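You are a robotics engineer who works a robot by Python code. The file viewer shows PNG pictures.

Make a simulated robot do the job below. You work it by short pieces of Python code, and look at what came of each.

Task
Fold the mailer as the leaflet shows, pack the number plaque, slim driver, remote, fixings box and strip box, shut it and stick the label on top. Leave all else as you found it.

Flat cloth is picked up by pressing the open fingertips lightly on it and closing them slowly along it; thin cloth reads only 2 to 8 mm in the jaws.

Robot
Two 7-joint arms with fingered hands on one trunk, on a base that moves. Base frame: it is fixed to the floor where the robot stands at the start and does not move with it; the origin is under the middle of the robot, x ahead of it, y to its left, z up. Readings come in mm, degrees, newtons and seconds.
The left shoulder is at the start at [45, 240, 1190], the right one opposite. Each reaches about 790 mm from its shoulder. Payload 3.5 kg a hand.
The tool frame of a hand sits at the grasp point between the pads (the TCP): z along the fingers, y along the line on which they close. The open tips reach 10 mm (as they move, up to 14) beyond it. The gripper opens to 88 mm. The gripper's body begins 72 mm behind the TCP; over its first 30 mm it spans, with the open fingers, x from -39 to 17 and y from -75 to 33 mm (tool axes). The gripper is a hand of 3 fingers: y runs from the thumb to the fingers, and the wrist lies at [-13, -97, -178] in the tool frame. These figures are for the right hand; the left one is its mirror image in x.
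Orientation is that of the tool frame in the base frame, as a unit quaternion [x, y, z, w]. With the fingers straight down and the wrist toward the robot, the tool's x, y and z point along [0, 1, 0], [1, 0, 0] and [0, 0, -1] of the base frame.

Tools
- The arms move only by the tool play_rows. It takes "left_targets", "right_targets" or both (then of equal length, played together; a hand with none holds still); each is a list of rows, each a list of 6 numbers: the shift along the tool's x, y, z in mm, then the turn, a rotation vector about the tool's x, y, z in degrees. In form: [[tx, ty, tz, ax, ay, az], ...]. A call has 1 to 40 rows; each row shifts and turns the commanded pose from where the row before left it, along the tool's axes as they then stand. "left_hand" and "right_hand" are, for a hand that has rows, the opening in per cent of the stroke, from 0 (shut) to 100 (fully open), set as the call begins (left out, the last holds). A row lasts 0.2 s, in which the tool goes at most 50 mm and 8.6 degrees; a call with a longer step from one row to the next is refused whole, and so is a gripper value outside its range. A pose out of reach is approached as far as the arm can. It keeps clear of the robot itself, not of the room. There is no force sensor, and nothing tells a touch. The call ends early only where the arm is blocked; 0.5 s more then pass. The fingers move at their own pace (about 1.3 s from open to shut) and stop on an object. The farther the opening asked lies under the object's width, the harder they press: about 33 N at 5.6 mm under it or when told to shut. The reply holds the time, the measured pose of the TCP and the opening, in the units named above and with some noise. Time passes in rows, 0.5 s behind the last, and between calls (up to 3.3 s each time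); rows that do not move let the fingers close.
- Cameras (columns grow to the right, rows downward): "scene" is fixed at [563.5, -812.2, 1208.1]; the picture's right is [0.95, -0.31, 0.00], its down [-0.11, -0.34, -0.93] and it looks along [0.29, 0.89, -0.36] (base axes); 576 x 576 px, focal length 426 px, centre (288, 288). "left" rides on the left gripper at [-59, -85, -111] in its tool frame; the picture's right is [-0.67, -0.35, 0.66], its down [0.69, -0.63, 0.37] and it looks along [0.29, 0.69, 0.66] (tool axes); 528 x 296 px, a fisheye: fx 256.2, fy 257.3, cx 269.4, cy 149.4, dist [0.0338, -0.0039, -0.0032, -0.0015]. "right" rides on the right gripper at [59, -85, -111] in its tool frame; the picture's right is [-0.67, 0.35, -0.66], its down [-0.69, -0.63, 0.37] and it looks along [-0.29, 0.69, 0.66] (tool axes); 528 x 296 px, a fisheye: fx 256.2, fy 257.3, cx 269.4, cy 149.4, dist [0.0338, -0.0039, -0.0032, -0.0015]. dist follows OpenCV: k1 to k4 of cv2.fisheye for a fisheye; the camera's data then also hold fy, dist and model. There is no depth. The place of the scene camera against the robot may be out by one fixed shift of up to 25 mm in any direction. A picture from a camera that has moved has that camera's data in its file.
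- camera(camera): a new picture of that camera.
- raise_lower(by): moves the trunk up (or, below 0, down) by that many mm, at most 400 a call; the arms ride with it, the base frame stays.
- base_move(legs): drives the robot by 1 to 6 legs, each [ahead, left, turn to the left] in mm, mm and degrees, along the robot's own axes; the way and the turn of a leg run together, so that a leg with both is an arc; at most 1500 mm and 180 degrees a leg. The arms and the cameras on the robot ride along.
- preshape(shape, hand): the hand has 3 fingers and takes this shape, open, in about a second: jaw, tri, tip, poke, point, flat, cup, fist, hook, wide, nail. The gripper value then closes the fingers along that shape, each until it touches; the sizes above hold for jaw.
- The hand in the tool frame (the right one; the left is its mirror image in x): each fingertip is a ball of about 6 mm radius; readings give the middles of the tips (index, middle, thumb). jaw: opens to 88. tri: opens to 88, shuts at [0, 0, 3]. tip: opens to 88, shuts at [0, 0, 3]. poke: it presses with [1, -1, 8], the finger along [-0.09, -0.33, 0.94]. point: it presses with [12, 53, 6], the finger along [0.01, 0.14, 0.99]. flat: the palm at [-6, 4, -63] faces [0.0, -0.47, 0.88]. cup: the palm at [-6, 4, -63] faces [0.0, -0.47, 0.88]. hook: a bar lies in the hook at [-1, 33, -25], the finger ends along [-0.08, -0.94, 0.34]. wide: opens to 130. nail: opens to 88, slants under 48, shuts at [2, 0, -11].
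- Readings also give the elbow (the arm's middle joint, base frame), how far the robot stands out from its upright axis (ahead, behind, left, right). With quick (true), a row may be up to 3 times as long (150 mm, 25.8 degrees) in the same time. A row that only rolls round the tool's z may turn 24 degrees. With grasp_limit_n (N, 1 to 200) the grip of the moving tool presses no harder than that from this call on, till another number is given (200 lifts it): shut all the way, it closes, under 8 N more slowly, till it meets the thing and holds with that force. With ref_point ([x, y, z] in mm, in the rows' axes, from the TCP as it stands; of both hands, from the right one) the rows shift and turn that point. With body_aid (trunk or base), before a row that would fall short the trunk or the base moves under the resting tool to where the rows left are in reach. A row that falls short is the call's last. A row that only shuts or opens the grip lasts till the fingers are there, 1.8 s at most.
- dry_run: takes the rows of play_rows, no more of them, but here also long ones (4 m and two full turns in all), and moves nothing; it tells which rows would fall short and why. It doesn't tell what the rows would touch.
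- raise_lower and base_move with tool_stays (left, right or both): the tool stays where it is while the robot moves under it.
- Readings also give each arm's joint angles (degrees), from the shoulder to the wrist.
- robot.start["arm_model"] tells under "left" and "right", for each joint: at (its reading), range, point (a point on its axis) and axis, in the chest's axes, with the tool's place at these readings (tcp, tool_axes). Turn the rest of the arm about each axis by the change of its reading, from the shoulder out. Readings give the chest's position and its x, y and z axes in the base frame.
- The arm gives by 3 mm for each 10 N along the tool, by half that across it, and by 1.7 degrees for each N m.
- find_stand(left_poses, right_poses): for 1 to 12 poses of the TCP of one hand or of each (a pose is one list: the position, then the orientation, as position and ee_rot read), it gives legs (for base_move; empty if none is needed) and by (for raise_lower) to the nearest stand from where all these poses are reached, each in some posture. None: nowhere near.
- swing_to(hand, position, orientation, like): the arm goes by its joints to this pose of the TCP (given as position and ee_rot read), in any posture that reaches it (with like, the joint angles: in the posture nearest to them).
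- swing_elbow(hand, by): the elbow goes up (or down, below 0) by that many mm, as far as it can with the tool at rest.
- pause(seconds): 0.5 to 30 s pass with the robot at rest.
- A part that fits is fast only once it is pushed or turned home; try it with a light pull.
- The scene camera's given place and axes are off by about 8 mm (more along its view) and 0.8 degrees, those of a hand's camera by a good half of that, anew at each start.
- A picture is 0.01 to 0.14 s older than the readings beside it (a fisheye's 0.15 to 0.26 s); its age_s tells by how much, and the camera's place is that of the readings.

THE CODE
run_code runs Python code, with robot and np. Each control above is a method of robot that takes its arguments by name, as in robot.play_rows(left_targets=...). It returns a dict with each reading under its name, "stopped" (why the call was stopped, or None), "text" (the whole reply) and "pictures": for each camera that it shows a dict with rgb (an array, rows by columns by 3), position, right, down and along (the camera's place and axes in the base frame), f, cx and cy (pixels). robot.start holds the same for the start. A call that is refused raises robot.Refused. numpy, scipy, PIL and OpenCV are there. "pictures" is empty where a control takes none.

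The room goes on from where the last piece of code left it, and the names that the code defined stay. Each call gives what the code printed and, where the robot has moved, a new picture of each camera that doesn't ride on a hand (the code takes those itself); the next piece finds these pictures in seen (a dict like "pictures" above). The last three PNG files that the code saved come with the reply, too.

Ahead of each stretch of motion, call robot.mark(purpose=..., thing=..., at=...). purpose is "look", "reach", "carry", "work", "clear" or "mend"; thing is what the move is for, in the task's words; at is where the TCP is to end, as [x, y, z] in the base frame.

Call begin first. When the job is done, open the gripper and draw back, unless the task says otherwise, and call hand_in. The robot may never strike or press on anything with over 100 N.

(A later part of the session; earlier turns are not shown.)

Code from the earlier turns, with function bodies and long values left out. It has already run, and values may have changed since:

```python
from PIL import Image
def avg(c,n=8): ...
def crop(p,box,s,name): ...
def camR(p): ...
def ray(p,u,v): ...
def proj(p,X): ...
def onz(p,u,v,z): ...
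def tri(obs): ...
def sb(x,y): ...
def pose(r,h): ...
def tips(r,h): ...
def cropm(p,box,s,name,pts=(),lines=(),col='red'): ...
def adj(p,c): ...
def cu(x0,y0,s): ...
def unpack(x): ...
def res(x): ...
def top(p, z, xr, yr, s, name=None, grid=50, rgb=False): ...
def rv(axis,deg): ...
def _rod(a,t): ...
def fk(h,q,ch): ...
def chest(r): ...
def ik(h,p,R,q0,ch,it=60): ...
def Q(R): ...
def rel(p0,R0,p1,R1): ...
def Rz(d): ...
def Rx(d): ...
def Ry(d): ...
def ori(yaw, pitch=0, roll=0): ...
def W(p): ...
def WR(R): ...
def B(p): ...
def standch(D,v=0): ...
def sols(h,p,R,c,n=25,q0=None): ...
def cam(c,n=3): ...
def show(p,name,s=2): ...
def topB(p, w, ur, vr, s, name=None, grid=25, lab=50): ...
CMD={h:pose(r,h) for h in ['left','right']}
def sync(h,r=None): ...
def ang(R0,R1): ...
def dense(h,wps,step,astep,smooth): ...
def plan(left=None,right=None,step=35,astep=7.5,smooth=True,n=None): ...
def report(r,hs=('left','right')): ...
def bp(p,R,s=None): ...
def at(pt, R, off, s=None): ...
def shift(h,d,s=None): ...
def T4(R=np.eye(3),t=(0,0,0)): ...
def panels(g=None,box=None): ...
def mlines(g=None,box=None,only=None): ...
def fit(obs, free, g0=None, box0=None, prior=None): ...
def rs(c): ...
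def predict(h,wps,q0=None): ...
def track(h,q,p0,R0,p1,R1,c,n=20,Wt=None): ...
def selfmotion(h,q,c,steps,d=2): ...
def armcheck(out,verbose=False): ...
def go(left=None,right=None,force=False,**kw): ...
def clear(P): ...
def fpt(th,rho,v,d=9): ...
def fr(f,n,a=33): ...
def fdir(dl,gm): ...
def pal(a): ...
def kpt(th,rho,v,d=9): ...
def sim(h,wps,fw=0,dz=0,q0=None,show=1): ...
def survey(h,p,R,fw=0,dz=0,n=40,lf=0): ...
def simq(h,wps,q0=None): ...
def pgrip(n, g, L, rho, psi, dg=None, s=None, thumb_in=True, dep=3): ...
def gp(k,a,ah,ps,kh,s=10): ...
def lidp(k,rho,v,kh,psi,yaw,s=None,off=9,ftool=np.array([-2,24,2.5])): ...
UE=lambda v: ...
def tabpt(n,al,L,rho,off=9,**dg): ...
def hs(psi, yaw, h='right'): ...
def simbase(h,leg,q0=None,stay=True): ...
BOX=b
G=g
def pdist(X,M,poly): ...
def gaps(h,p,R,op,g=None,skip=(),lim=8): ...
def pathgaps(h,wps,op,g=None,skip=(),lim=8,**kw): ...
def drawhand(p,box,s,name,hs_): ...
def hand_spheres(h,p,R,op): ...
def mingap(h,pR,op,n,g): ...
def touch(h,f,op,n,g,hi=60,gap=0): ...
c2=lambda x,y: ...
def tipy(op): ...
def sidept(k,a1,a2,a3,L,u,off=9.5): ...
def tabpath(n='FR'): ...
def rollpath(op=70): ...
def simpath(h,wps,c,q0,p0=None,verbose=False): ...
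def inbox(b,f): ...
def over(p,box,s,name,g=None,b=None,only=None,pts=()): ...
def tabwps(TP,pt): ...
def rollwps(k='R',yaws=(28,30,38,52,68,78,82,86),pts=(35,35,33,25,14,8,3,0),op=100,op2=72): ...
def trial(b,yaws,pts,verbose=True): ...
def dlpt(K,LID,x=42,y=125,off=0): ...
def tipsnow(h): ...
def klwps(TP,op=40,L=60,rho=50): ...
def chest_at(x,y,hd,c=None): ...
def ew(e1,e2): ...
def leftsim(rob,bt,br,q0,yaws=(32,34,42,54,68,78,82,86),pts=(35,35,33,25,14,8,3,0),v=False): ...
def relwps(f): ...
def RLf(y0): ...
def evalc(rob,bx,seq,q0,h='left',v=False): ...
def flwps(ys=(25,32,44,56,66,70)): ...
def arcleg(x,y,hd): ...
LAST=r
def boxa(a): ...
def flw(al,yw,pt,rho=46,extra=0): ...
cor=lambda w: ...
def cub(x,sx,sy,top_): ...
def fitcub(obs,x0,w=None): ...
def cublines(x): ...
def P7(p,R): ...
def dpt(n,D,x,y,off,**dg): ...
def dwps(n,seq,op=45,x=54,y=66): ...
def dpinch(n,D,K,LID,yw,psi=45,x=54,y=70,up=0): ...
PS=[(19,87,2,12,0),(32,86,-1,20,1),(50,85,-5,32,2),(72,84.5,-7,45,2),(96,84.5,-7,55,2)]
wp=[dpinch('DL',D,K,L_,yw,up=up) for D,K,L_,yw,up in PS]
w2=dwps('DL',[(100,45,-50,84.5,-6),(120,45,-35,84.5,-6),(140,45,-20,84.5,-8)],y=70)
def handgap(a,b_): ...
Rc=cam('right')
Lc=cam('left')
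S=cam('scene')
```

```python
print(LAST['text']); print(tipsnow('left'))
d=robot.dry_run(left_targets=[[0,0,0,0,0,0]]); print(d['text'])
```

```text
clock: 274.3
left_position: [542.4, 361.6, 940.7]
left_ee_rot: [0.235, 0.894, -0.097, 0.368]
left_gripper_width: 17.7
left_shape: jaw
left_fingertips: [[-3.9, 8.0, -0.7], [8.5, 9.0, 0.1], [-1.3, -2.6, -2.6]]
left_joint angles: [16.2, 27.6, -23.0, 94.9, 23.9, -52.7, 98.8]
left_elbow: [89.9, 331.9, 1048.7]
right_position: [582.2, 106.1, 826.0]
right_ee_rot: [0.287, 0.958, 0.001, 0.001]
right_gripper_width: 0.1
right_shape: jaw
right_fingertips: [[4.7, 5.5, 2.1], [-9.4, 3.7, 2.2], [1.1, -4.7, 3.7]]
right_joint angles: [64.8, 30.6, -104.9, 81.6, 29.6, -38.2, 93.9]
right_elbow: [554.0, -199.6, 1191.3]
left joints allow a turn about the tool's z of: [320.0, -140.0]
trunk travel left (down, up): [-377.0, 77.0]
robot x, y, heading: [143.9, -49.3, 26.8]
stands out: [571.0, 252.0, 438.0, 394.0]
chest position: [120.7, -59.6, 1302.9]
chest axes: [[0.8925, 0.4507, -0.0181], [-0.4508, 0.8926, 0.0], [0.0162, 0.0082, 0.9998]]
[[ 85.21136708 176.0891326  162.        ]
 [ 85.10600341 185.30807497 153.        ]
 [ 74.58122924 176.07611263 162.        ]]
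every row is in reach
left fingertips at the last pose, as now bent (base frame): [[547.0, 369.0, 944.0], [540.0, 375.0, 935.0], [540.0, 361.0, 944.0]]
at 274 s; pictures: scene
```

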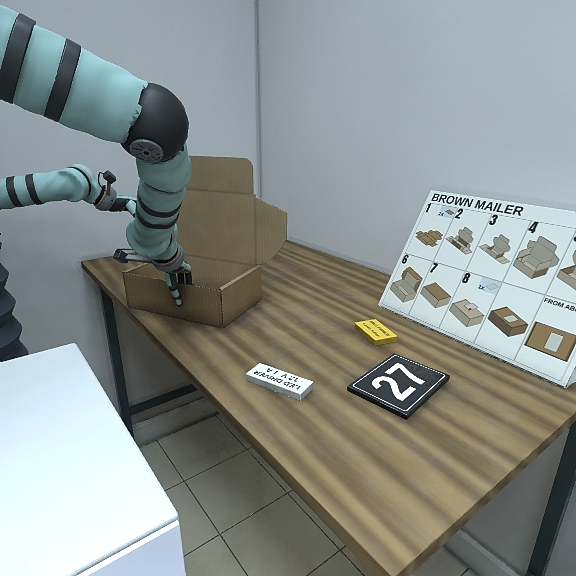

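```python
wq=[(w[0]-2.0*w[1][:,1],w[1]) for w in wp]
robot.mark(purpose='work',thing='left dust flap of the mailer',at=[float(x) for x in wq[3][0]])
r=go(left=wq[1:4],lh=0,step=10,astep=6,grasp_limit_n=12)
Lc=cam('left'); S=cam('scene')
g=dict(G,DL=72,K=84.5,LID=-7)
over(Lc,(150,0,528,296),3,'l.png',g=g)
over(S,(100,140,320,340),5,'s.png',g=g)
```

```text
left B [ 60.  144.3 169.7] err [ 1.6  4.2 -0.9] aerr 0.4 w 8.4 q [17, 6, -24, 94, -8, -85, 140] elb [140.0, 234.0, 1020.0]
   tipsB [[68.1, 144.5, 172.2], [61.8, 152.1, 161.0], [56.0, 140.2, 169.4]]
t 276.0 stopped None chest [120.4, -59.2, 1302.9]
at 276 s; pictures: scene, l.png, s.png
```

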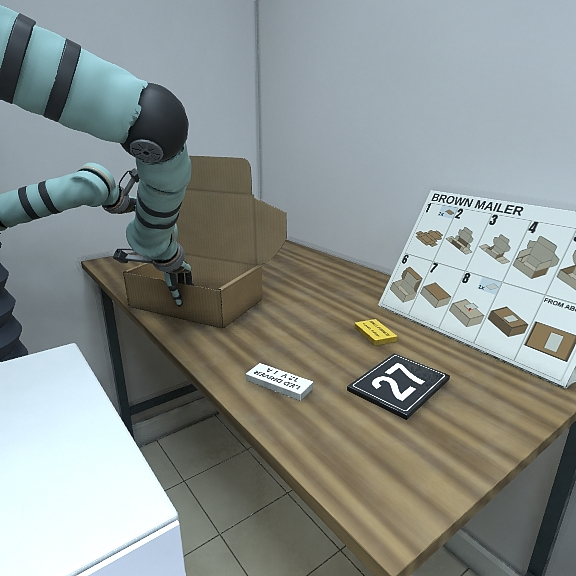

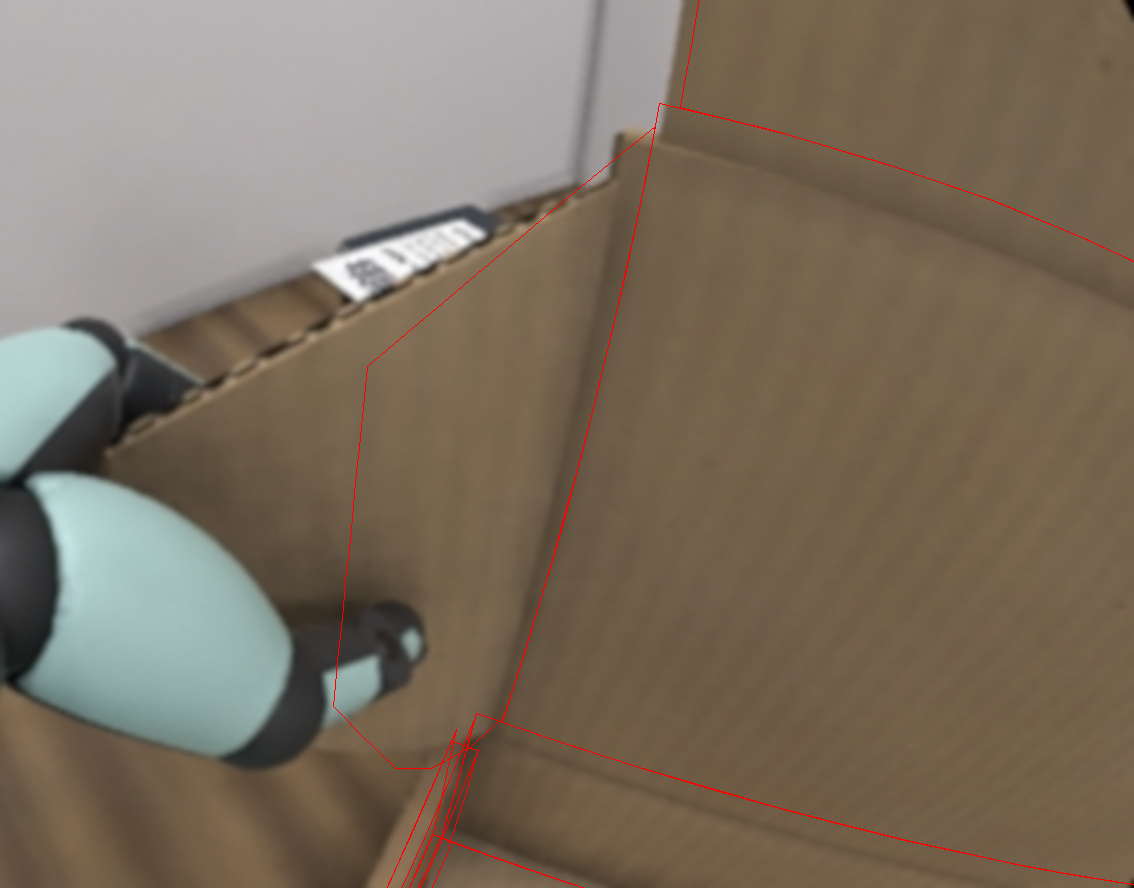

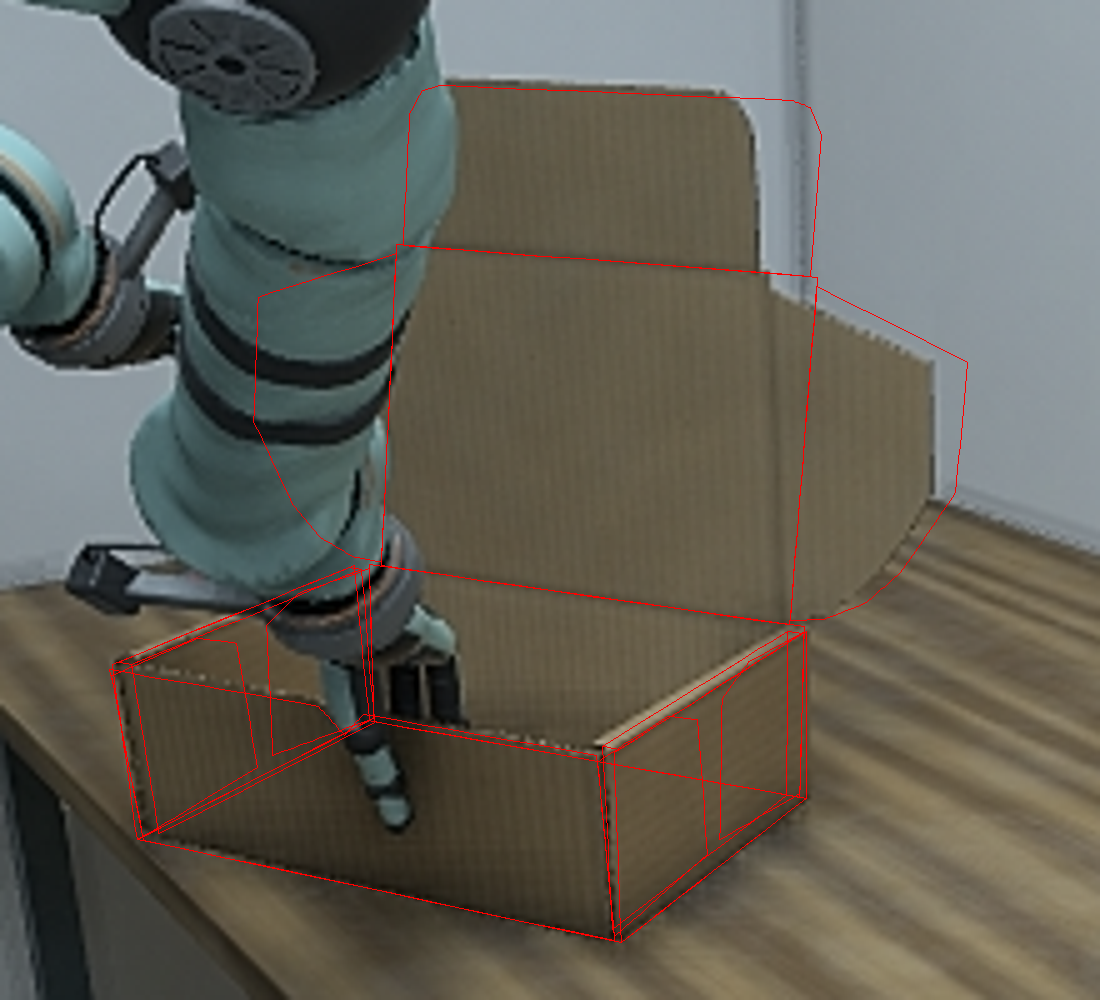

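```python
cl=cu(150,0,3); cs=cu(100,140,5)
obs=[(Lc,'DL',5,*cl(107,455)),(Lc,'DL',6,*cl(612,182)),(Lc,'DL',0,*cl(500,732)),(S,'DR',5,*cs(932,362)),(S,'DR',4,*cs(932,497)),(S,'DR',6,*cs(770,290))]
g,b=fit(obs,['DL','K','LID','DR'],G,BOX)
over(Lc,(100,0,528,296),2.7,'l.png',g=g)
Rc=cam('right'); show(Rc,'r.png',2)
report(LAST)
M=panels(g)['DL'][0]
for t in tips(LAST,'left'): print(np.linalg.inv(M)@np.r_[t,1])
print(gaps('left',*pose(LAST,'left'),2,g,lim=12))
```

```text
res [-3.0, 0.3, 7.5, -1.7, 0.2, -2.0, 0.4, 1.2, 0.5, 0.4, 1.2, 0.3]
{'DL': np.float64(42.8), 'K': np.float64(86.2), 'LID': np.float64(5.4), 'DR': np.float64(-0.2)} [623.2 188.8 782. ] 48.74 {}
left B [ 60.  144.3 169.7] err [ 1.6  4.2 -0.9] aerr 0.4 w 8.4 q [17, 6, -24, 94, -8, -85, 140] elb [140.0, 234.0, 1020.0]
   tipsB [[68.1, 144.5, 172.2], [61.8, 152.1, 161.0], [56.0, 140.2, 169.4]]
right B [-88.8 -23.8  44. ] err [-0.7 -2.2  6.5] aerr 0.4 w 0.1 q [65, 31, -105, 82, 30, -38, 94] elb [554.0, -200.0, 1191.0]
   tipsB [[-84.0, -18.4, 41.9], [-83.8, -32.6, 41.8], [-93.6, -23.3, 40.3]]
t 276.0 stopped None chest [120.4, -59.2, 1302.9]
[ 32.14100431 -85.56415474   1.65357234   1.        ]
[ 42.16642168 -74.46434214   1.32927792   1.        ]
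[ 37.26661081 -83.04256446  13.41918921   1.        ]
['DL:index3 -6']
at 276 s; pictures: l.png, r.png
```

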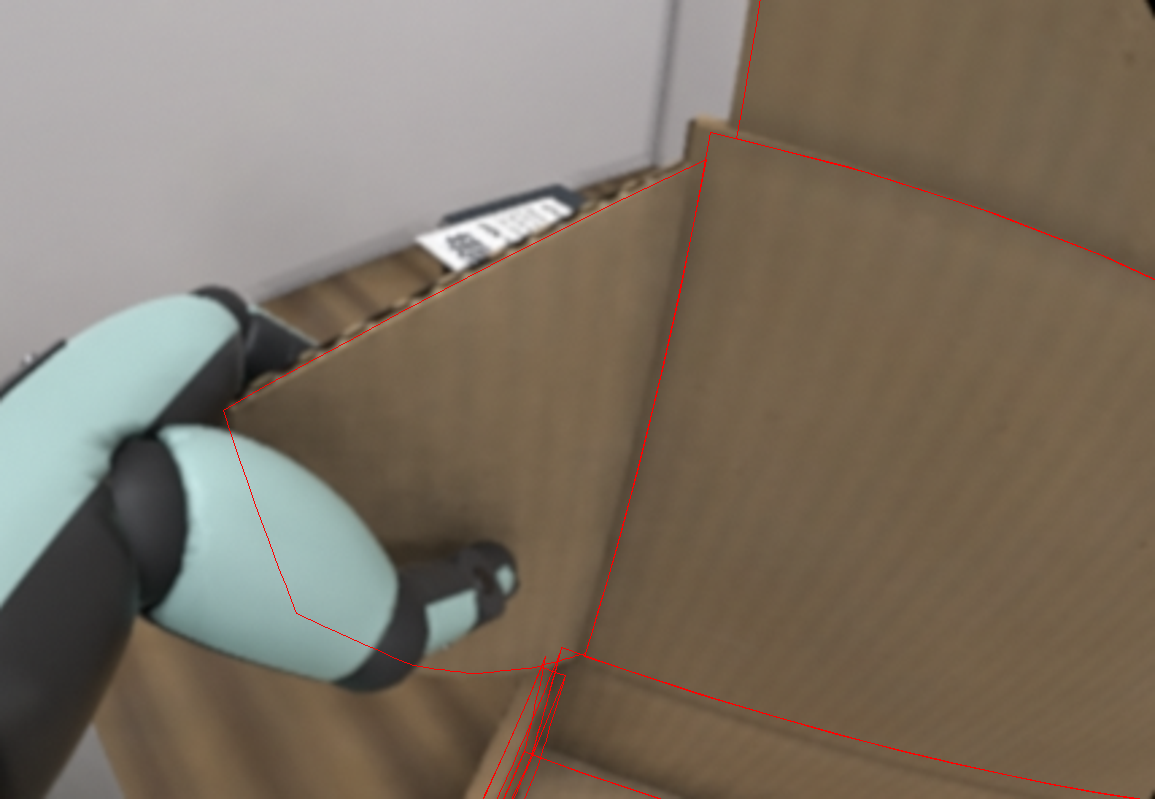

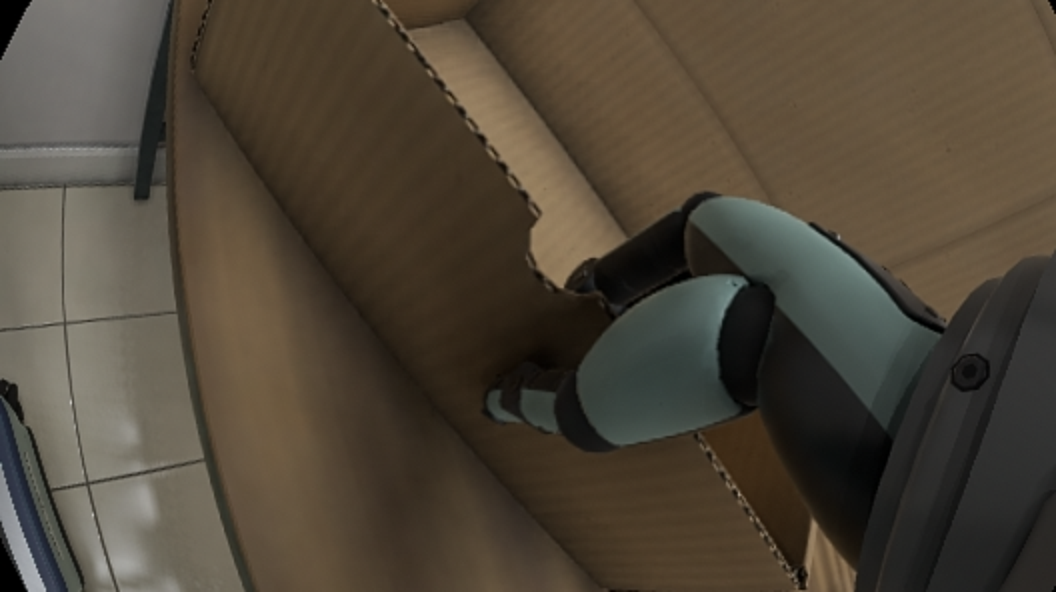

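```python
Lc=cam('left',8)
im=Lc['rgb'][200:296,230:370].astype(float); im=(im-im.min())/(np.percentile(im,99.5)-im.min()); im=(np.clip(im,0,1)**0.9*255).astype(np.uint8)
Image.fromarray(im).resize((1120,768),Image.BICUBIC).save('l.png')
S=cam('scene',8)
crop(S,(230,235,300,300),14,'s.png')
crop(S,(375,250,450,310),14,'s2.png')
print(B(Lc['position']))
```

```text
[-17.56114223 116.26460272 288.4918395 ]
at 276 s; pictures: l.png, s.png, s2.png
```

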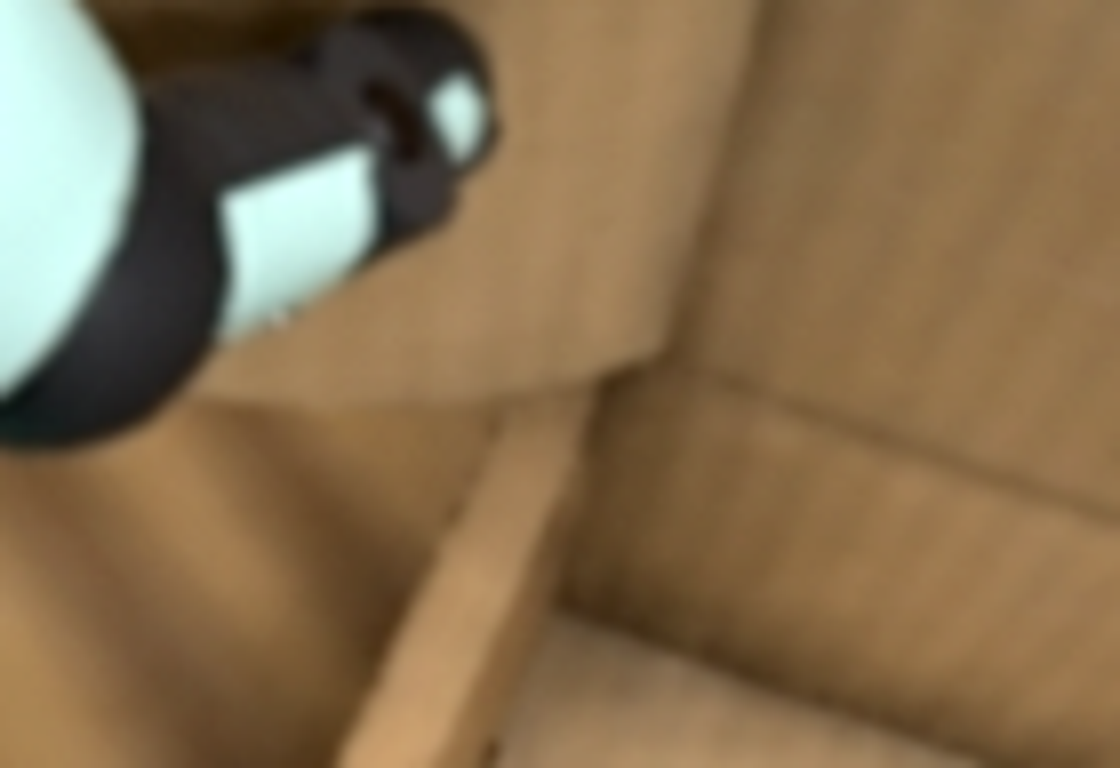

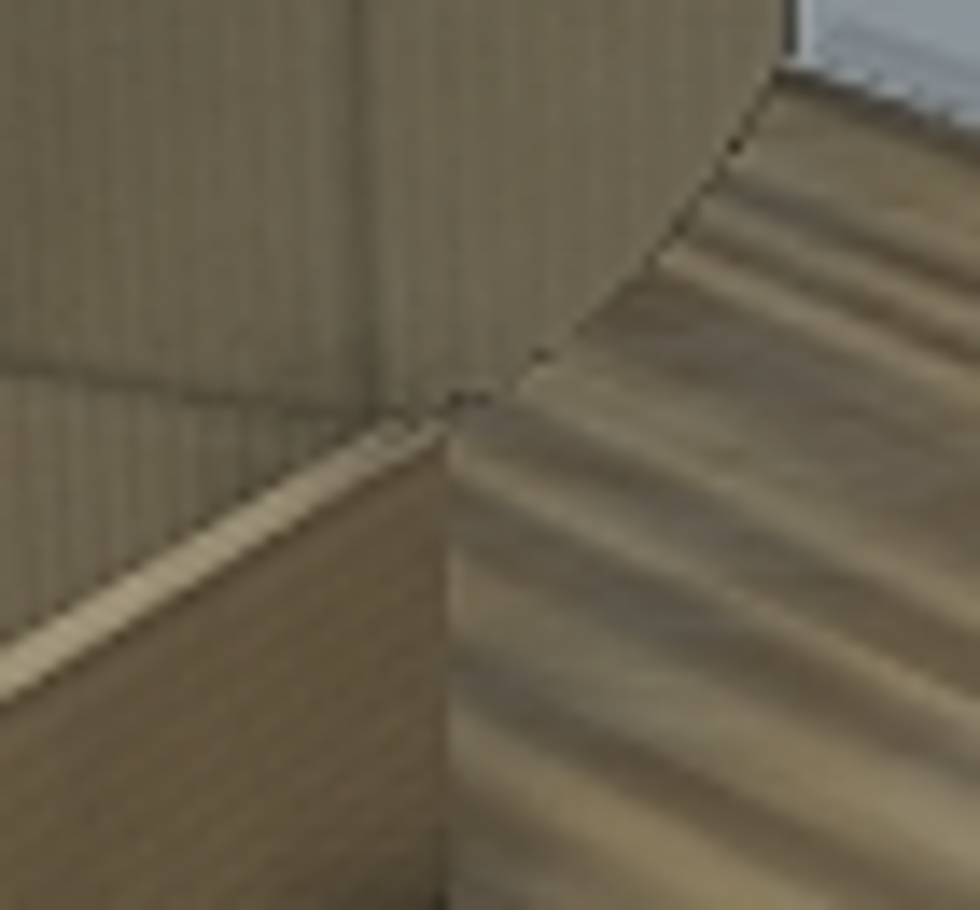

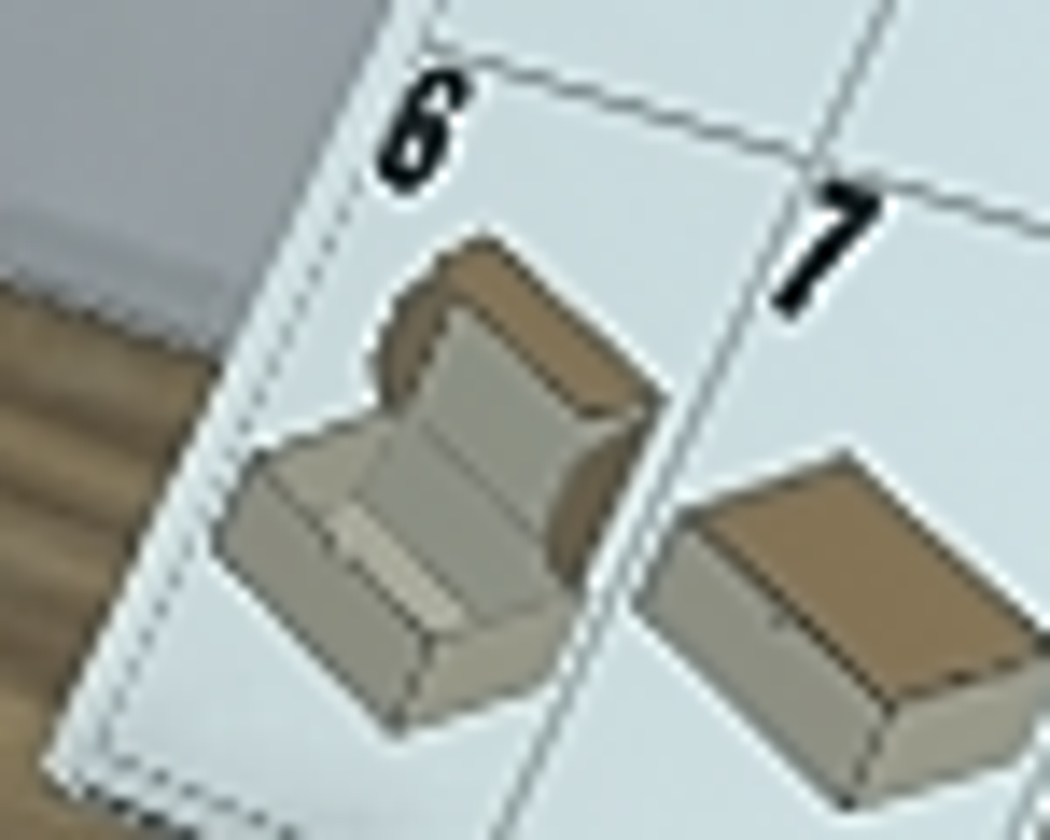

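```python
for j in robot.start['arm_model']['left']['joints'] if 'joints' in robot.start['arm_model']['left'] else []: print(j['range'])
def dp2(n,D,K,LID,yw,psi,x,y,f=1.0,yo=0):
    h='left' if n=='DL' else 'right'
    return at(dpt(n,D,x,y,0,K=K,LID=LID),Ry(f*(90-K-LID))@hs(psi,-yw,h),[0,yo,0])
G.update(K=86.2,LID=5.4,DL=43,DR=-1)
M=panels(G)['DL'][0]; print(np.linalg.inv(M)@np.r_[pose(LAST,'left')[0],1])
c_=chest(LAST); q0=LAST['left_joint angles']
for f,psi,yws in [(1,45,(40,40,55,65)),(0.5,45,(40,40,55,65)),(0,45,(40,40,55,65)),(1,60,(40,40,55,65)),(1,30,(40,40,55,65))]:
    print(f,psi)
    ws=[dp2('DL',D,K,LID,yw,ps,37,83,f) for (D,K,LID),yw,ps in zip([(42,85,-5),(42,84.5,-25),(62,84.5,-25),(85,84.5,-25)],yws,[(45+psi)/2,psi,psi,psi])]
    simpath('left',ws,c_,q0,None,True)
    print([B(w[0]).round().tolist() for w in ws])
```

```text
[ 37.41383309 -83.28918405   7.43788205   1.        ]
1 45
   [ 23.   8. -17.  90.  10. -88. 128.] [ 165.  256. 1036.] [587. 515. 317.] 0.0
   [  38.    5.   -3.   73.   29. -102.  122.] [ 233.  268. 1079.] [597. 573. 317.] 0.1
   [  42.   -1.   -3.   67.   19. -112.  138.] [ 260.  241. 1092.] [569. 617. 327.] 0.1
   [  48.   -5.   -2.   57.   13. -116.  150.] [ 286.  224. 1115.] [552. 596. 361.] 0.0
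[[85.0, 149.0, 173.0], [117.0, 149.0, 171.0], [110.0, 139.0, 175.0], [106.0, 125.0, 177.0]]
0.5 45
   [ 22.   9. -20.  91.   4. -83. 131.] [ 155.  261. 1033.] [587. 515. 309.] 0.0
   [ 30.   9. -13.  81.  17. -88. 125.] [ 195.  272. 1055.] [609. 561. 309.] 0.0
   [  34.    0.  -11.   76.    5. -100.  141.] [ 226.  235. 1063.] [567. 572. 311.] 0.0
   [  39.   -6.   -9.   67.   -1. -106.  152.] [ 255.  211. 1081.] [541. 550. 356.] 0.0
[[85.0, 149.0, 173.0], [117.0, 149.0, 171.0], [110.0, 139.0, 175.0], [106.0, 125.0, 177.0]]
0 45
   [ 20.  11. -23.  91.  -2. -79. 134.] [ 146.  264. 1031.] [587. 515. 302.] 0.0
   [ 25.  12. -22.  84.  -1. -75. 133.] [ 165.  279. 1043.] [615. 550. 295.] 0.0
   [ 28.   1. -19.  78. -12. -87. 147.] [ 197.  231. 1045.] [569. 533. 295.] 0.0
   [ 32.  -6. -15.  70. -19. -95. 158.] [ 228.  202. 1059.] [535. 509. 351.] 0.0
[[85.0, 149.0, 173.0], [117.0, 149.0, 171.0], [110.0, 139.0, 175.0], [106.0, 125.0, 177.0]]
1 60
   [ 26.   5. -14.  88.  13. -96. 124.] [ 186.  250. 1043.] [587. 515. 329.] 0.0
   [  48.    3.    2.   58.   31. -112.  116.] [ 275.  268. 1117.] [586. 579. 329.] 0.1
   [  54.   -1.    3.   49.   24. -119.  134.] [ 300.  248. 1139.] [578. 644. 341.] 0.1
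   [  63.   -3.    3.   33.   20. -118.  145.] [ 327.  238. 1179.] [575. 629. 368.] 0.2
[[85.0, 149.0, 173.0], [117.0, 149.0, 171.0], [110.0, 139.0, 175.0], [106.0, 125.0, 177.0]]
1 30
   [ 20.  10. -19.  92.   5. -79. 133.] [ 146.  262. 1031.] [587. 515. 304.] 0.0
   [ 29.   8.  -9.  82.  24. -87. 128.] [ 192.  272. 1054.] [611. 567. 304.] 0.0
   [  33.    1.   -9.   77.   11. -100.  144.] [ 223.  238. 1062.] [571. 588. 310.] 0.0
   [  39.   -5.   -8.   69.    4. -107.  155.] [ 252.  216. 1079.] [545. 561. 352.] 0.0
[[85.0, 149.0, 173.0], [117.0, 149.0, 171.0], [110.0, 139.0, 175.0], [106.0, 125.0, 177.0]]
at 276 s; pictures: none, as the robot has not moved
```

```python
p0,R0=pose(LAST,'left'); pb=B(p0); Rb=Rz(BOX['a']).T@R0
hg=np.array([93,0,87.5])
def leanp(t,dv): return bp(hg+Ry(t)@(pb-hg)+[0,dv,0],Ry(0.6*t)@Rb)
ws=[leanp(6,3),leanp(18,3),leanp(32,2)]
print([B(w[0]).round() for w in ws])
robot.mark(purpose='mend',thing='lid and left dust flap of the mailer',at=[float(x) for x in ws[-1][0]])
r=go(left=ws,step=10,astep=5,grasp_limit_n=18)
Lc=cam('left'); S=cam('scene')
g=dict(G,DL=43,K=84.5,LID=-25)
over(Lc,(100,0,528,296),2.7,'l.png',g=g)
over(S,(100,140,320,340),5,'s.png',g=g)
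```

```text
[array([ 69., 147., 173.]), array([ 87., 147., 176.]), array([109., 146., 175.])]
left B [108.4 146.6 173.1] err [-0.2  0.3 -1.6] aerr 0.3 w 5.4 q [32, 9, -16, 82, 22, -99, 135] elb [203.0, 279.0, 1062.0]
   tipsB [[114.2, 147.0, 174.1], [106.5, 155.0, 165.7], [103.5, 142.4, 173.1]]
t 277.6 stopped None chest [122.0, -59.5, 1302.7]
at 278 s; pictures: scene, l.png, s.png
```

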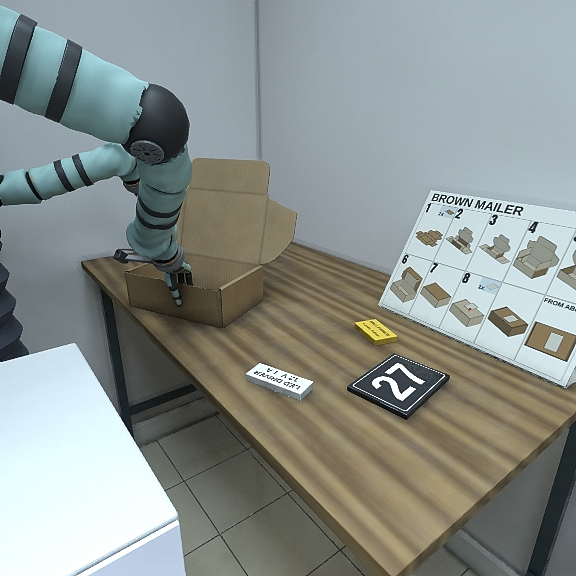

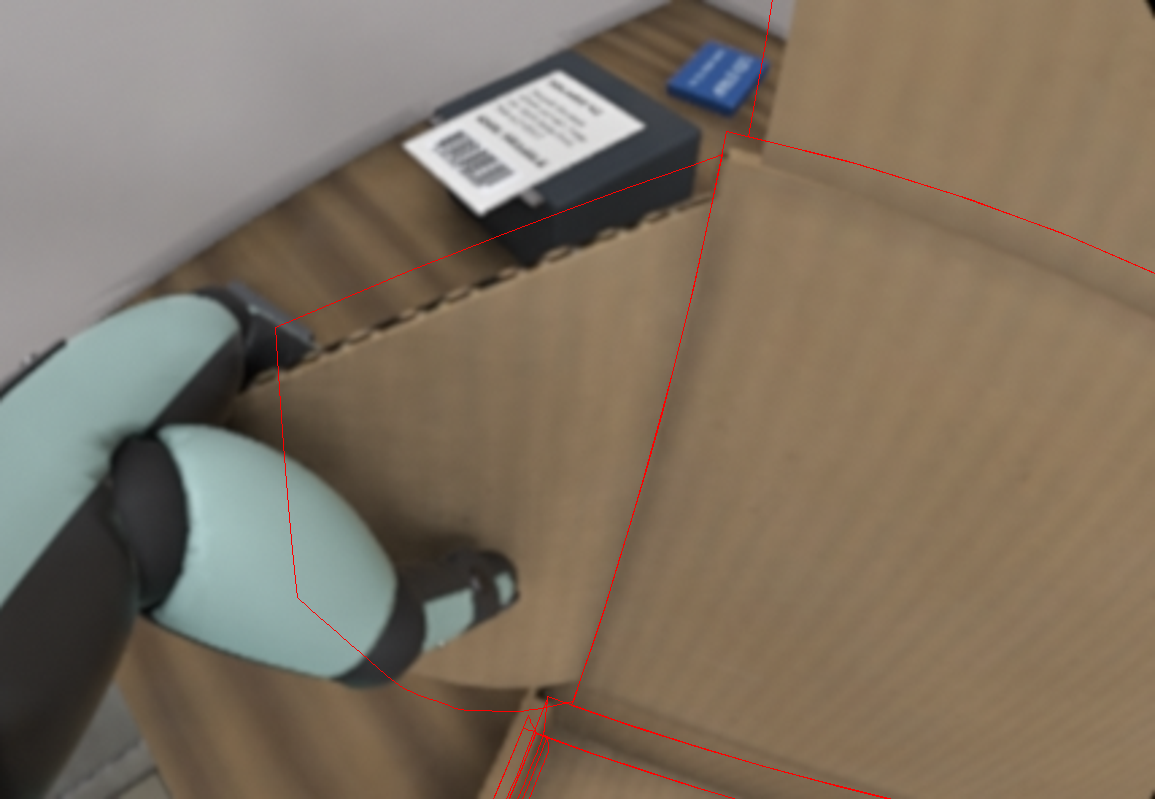

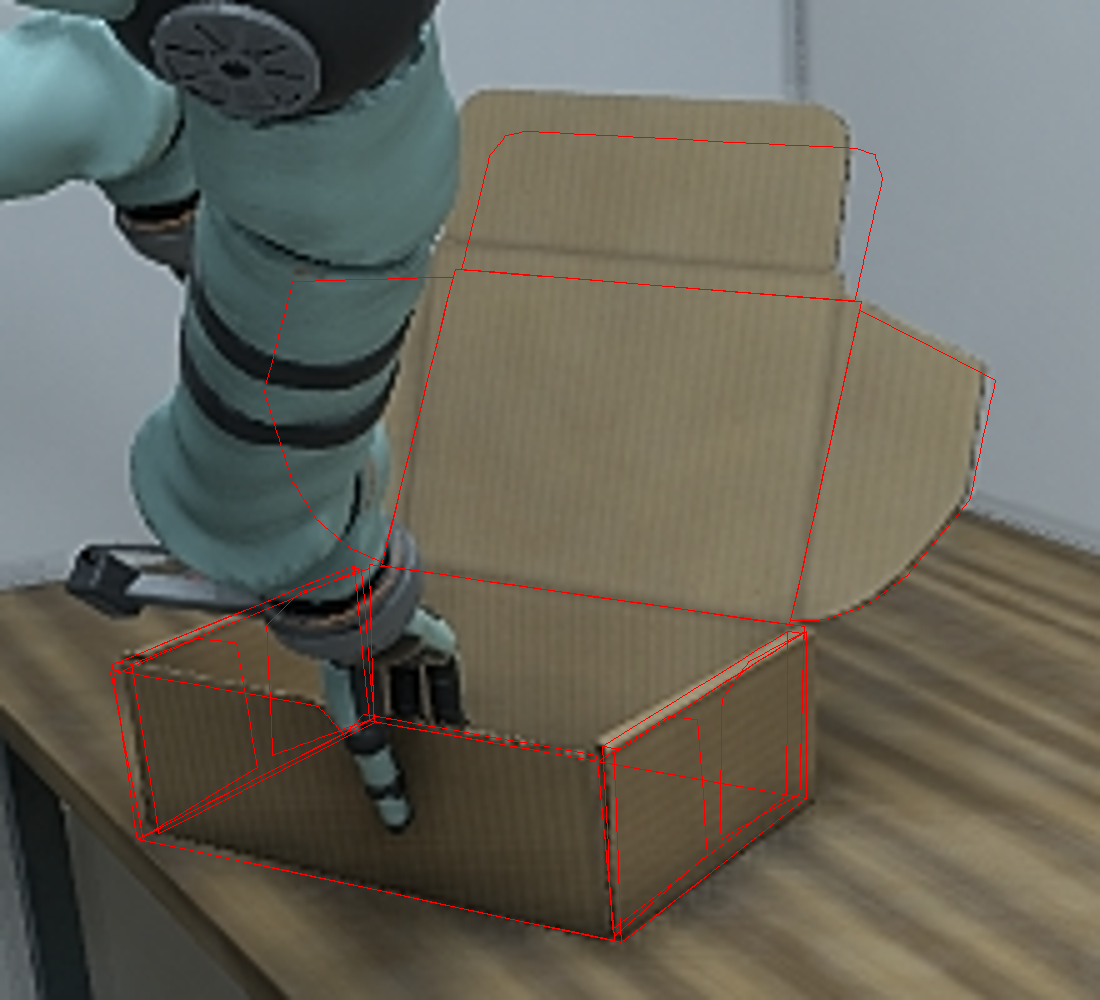

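```python
cl=cu(100,0,2.7); cs=cu(100,140,5)
print(panels(G)['F'][1][[0,1,5,6]]@np.eye(3), [B(p).round() for p in panels(G)['F'][1]])
obs=[(Lc,'DL',5,*cl(228,398)),(Lc,'DL',6,*cl(712,197)),(Lc,'DL',0,*cl(578,685)),(S,'DR',5,*cs(985,367)),(S,'DR',4,*cs(970,500)),(S,'DR',6,*cs(843,290)),
 (S,'F',0,*cs(152,831)),(S,'F',1,*cs(128,657)),(S,'F',5,*cs(607,752)),(S,'F',6,*cs(613,940)),(S,'R1',3,*cs(815,628)),(S,'R1',0,*cs(815,797))]
print([B(p).round() for p in panels(G)['R1'][1]])
g,b=fit(obs[:10],['DL','K','LID','DR','x','y','a','F'],G,BOX)
over(Lc,(100,0,528,296),2.7,'l.png',g=g,b=b)
over(S,(100,140,320,340),5,'s.png',g=g,b=b)
M=panels(g,b)['DL'][0]
for t in tips(LAST,'left'): print(np.linalg.inv(M)@np.r_[t,1])
report(LAST)
```

```text
[[467.75806252 208.7684806  782.        ]
 [464.02354031 204.51098892 869.81757858]
 [659.48363203  33.06025971 869.81757858]
 [663.21815424  37.31775139 782.        ]] [array([-87., 130.,   0.]), array([-93., 130.,  88.]), array([-93.,  12.,  88.]), array([-92.,   0.,  76.]), array([-93., -12.,  88.]), array([ -93., -130.,   88.]), array([ -88., -130.,    0.])]
[array([ -88., -134.,    0.]), array([ -88., -135.,   88.]), array([  88., -135.,   88.]), array([  88., -133.,    0.])]
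res [-3.0, -0.4, 1.7, -2.1, 2.4, -0.1, 0.3, 0.4, -0.2, -0.8, 0.4, 1.4, -3.7, 3.9, -0.7, 2.2, 1.6, -0.2, -0.1, 2.0]
{'DL': np.float64(33.8), 'K': np.float64(72.6), 'LID': np.float64(-2.1), 'DR': np.float64(0.6), 'F': np.float64(96.7)} [619.1 179.9 782. ] 49.4 {}
[ 32.6796081  -89.2247781    1.45369775   1.        ]
[ 41.82351202 -78.85447077   0.57293271   1.        ]
[ 34.40881837 -84.67853291  12.08955627   1.        ]
left B [108.4 146.6 173.1] err [-0.2  0.3 -1.6] aerr 0.3 w 5.4 q [32, 9, -16, 82, 22, -99, 135] elb [203.0, 279.0, 1062.0]
   tipsB [[114.2, 147.0, 174.1], [106.5, 155.0, 165.7], [103.5, 142.4, 173.1]]
right B [-88.5 -23.8  43.7] err [-0.4 -2.2  6.2] aerr 0.4 w 0.1 q [65, 31, -105, 82, 29, -38, 94] elb [553.0, -194.0, 1193.0]
   tipsB [[-83.7, -18.4, 41.6], [-83.5, -32.6, 41.5], [-92.8, -22.2, 40.3]]
t 277.6 stopped None chest [122.0, -59.5, 1302.7]
at 278 s; pictures: l.png, s.png
```

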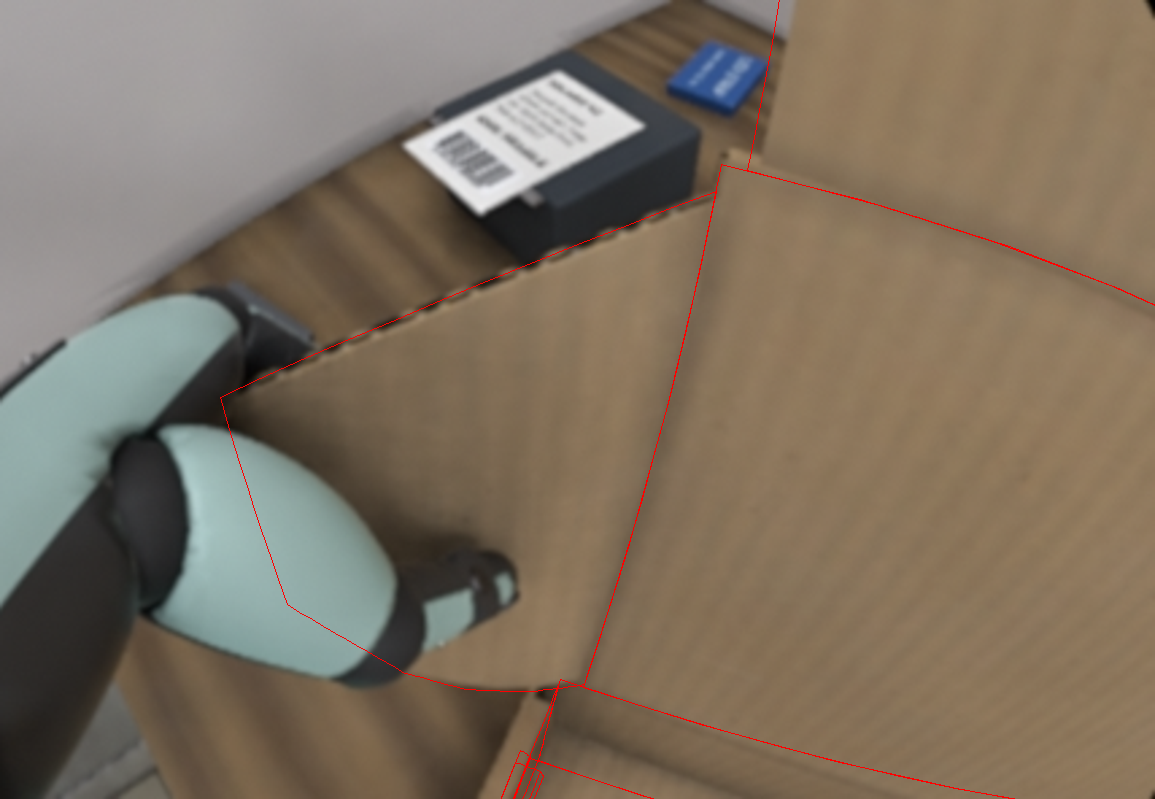

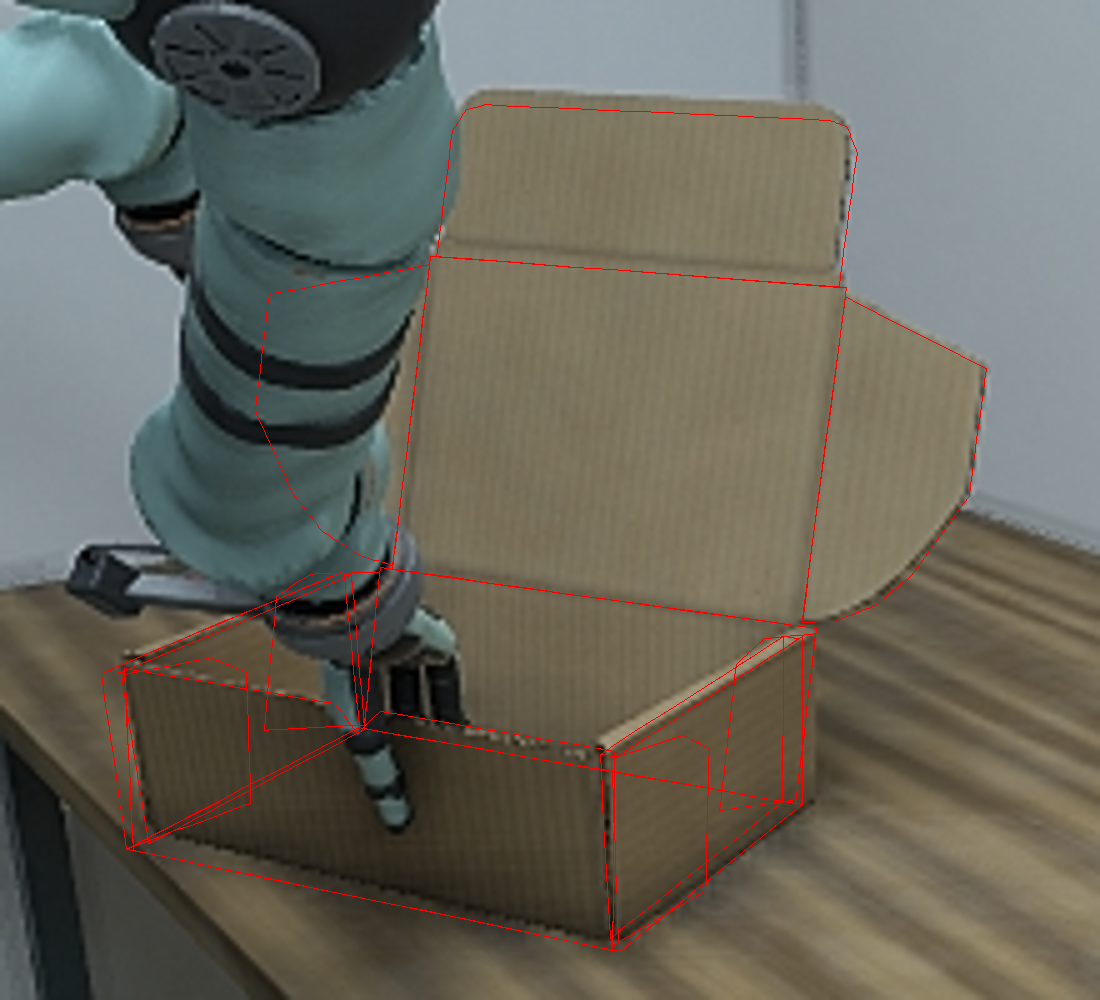

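```python
Rc=cam('right'); 
g0=dict(G,K=84.5,F=87)
g,b=fit(obs[:10],['DL','LID','DR','x','y','a'],g0,BOX)
over(Lc,(100,0,528,296),2.7,'l.png',g=g,b=b)
over(S,(100,140,320,340),5,'s.png',g=g,b=b)
over(Rc,(0,0,528,296),2,'r.png',g=g,b=b)
M=panels(g,b)['DL'][0]
for t in tips(LAST,'left'): print(np.linalg.inv(M)@np.r_[t,1])
```

```text
res [-5.9, -0.6, 4.8, -5.5, 1.3, 3.5, 0.6, 0.2, -0.2, -1.0, 0.2, 0.7, -0.3, 1.5, -1.9, 2.0, -0.6, 0.2, 1.4, -0.2]
{'DL': np.float64(36.2), 'LID': np.float64(-15.4), 'DR': np.float64(-3.7)} [626.2 190.1 782. ] 48.56 {}
[ 31.6482753  -86.55443382  -1.96850493   1.        ]
[ 40.57685137 -76.04243505  -3.27556706   1.        ]
[ 33.59319546 -81.80188612   8.53913876   1.        ]
at 278 s; pictures: l.png, s.png, r.png
```

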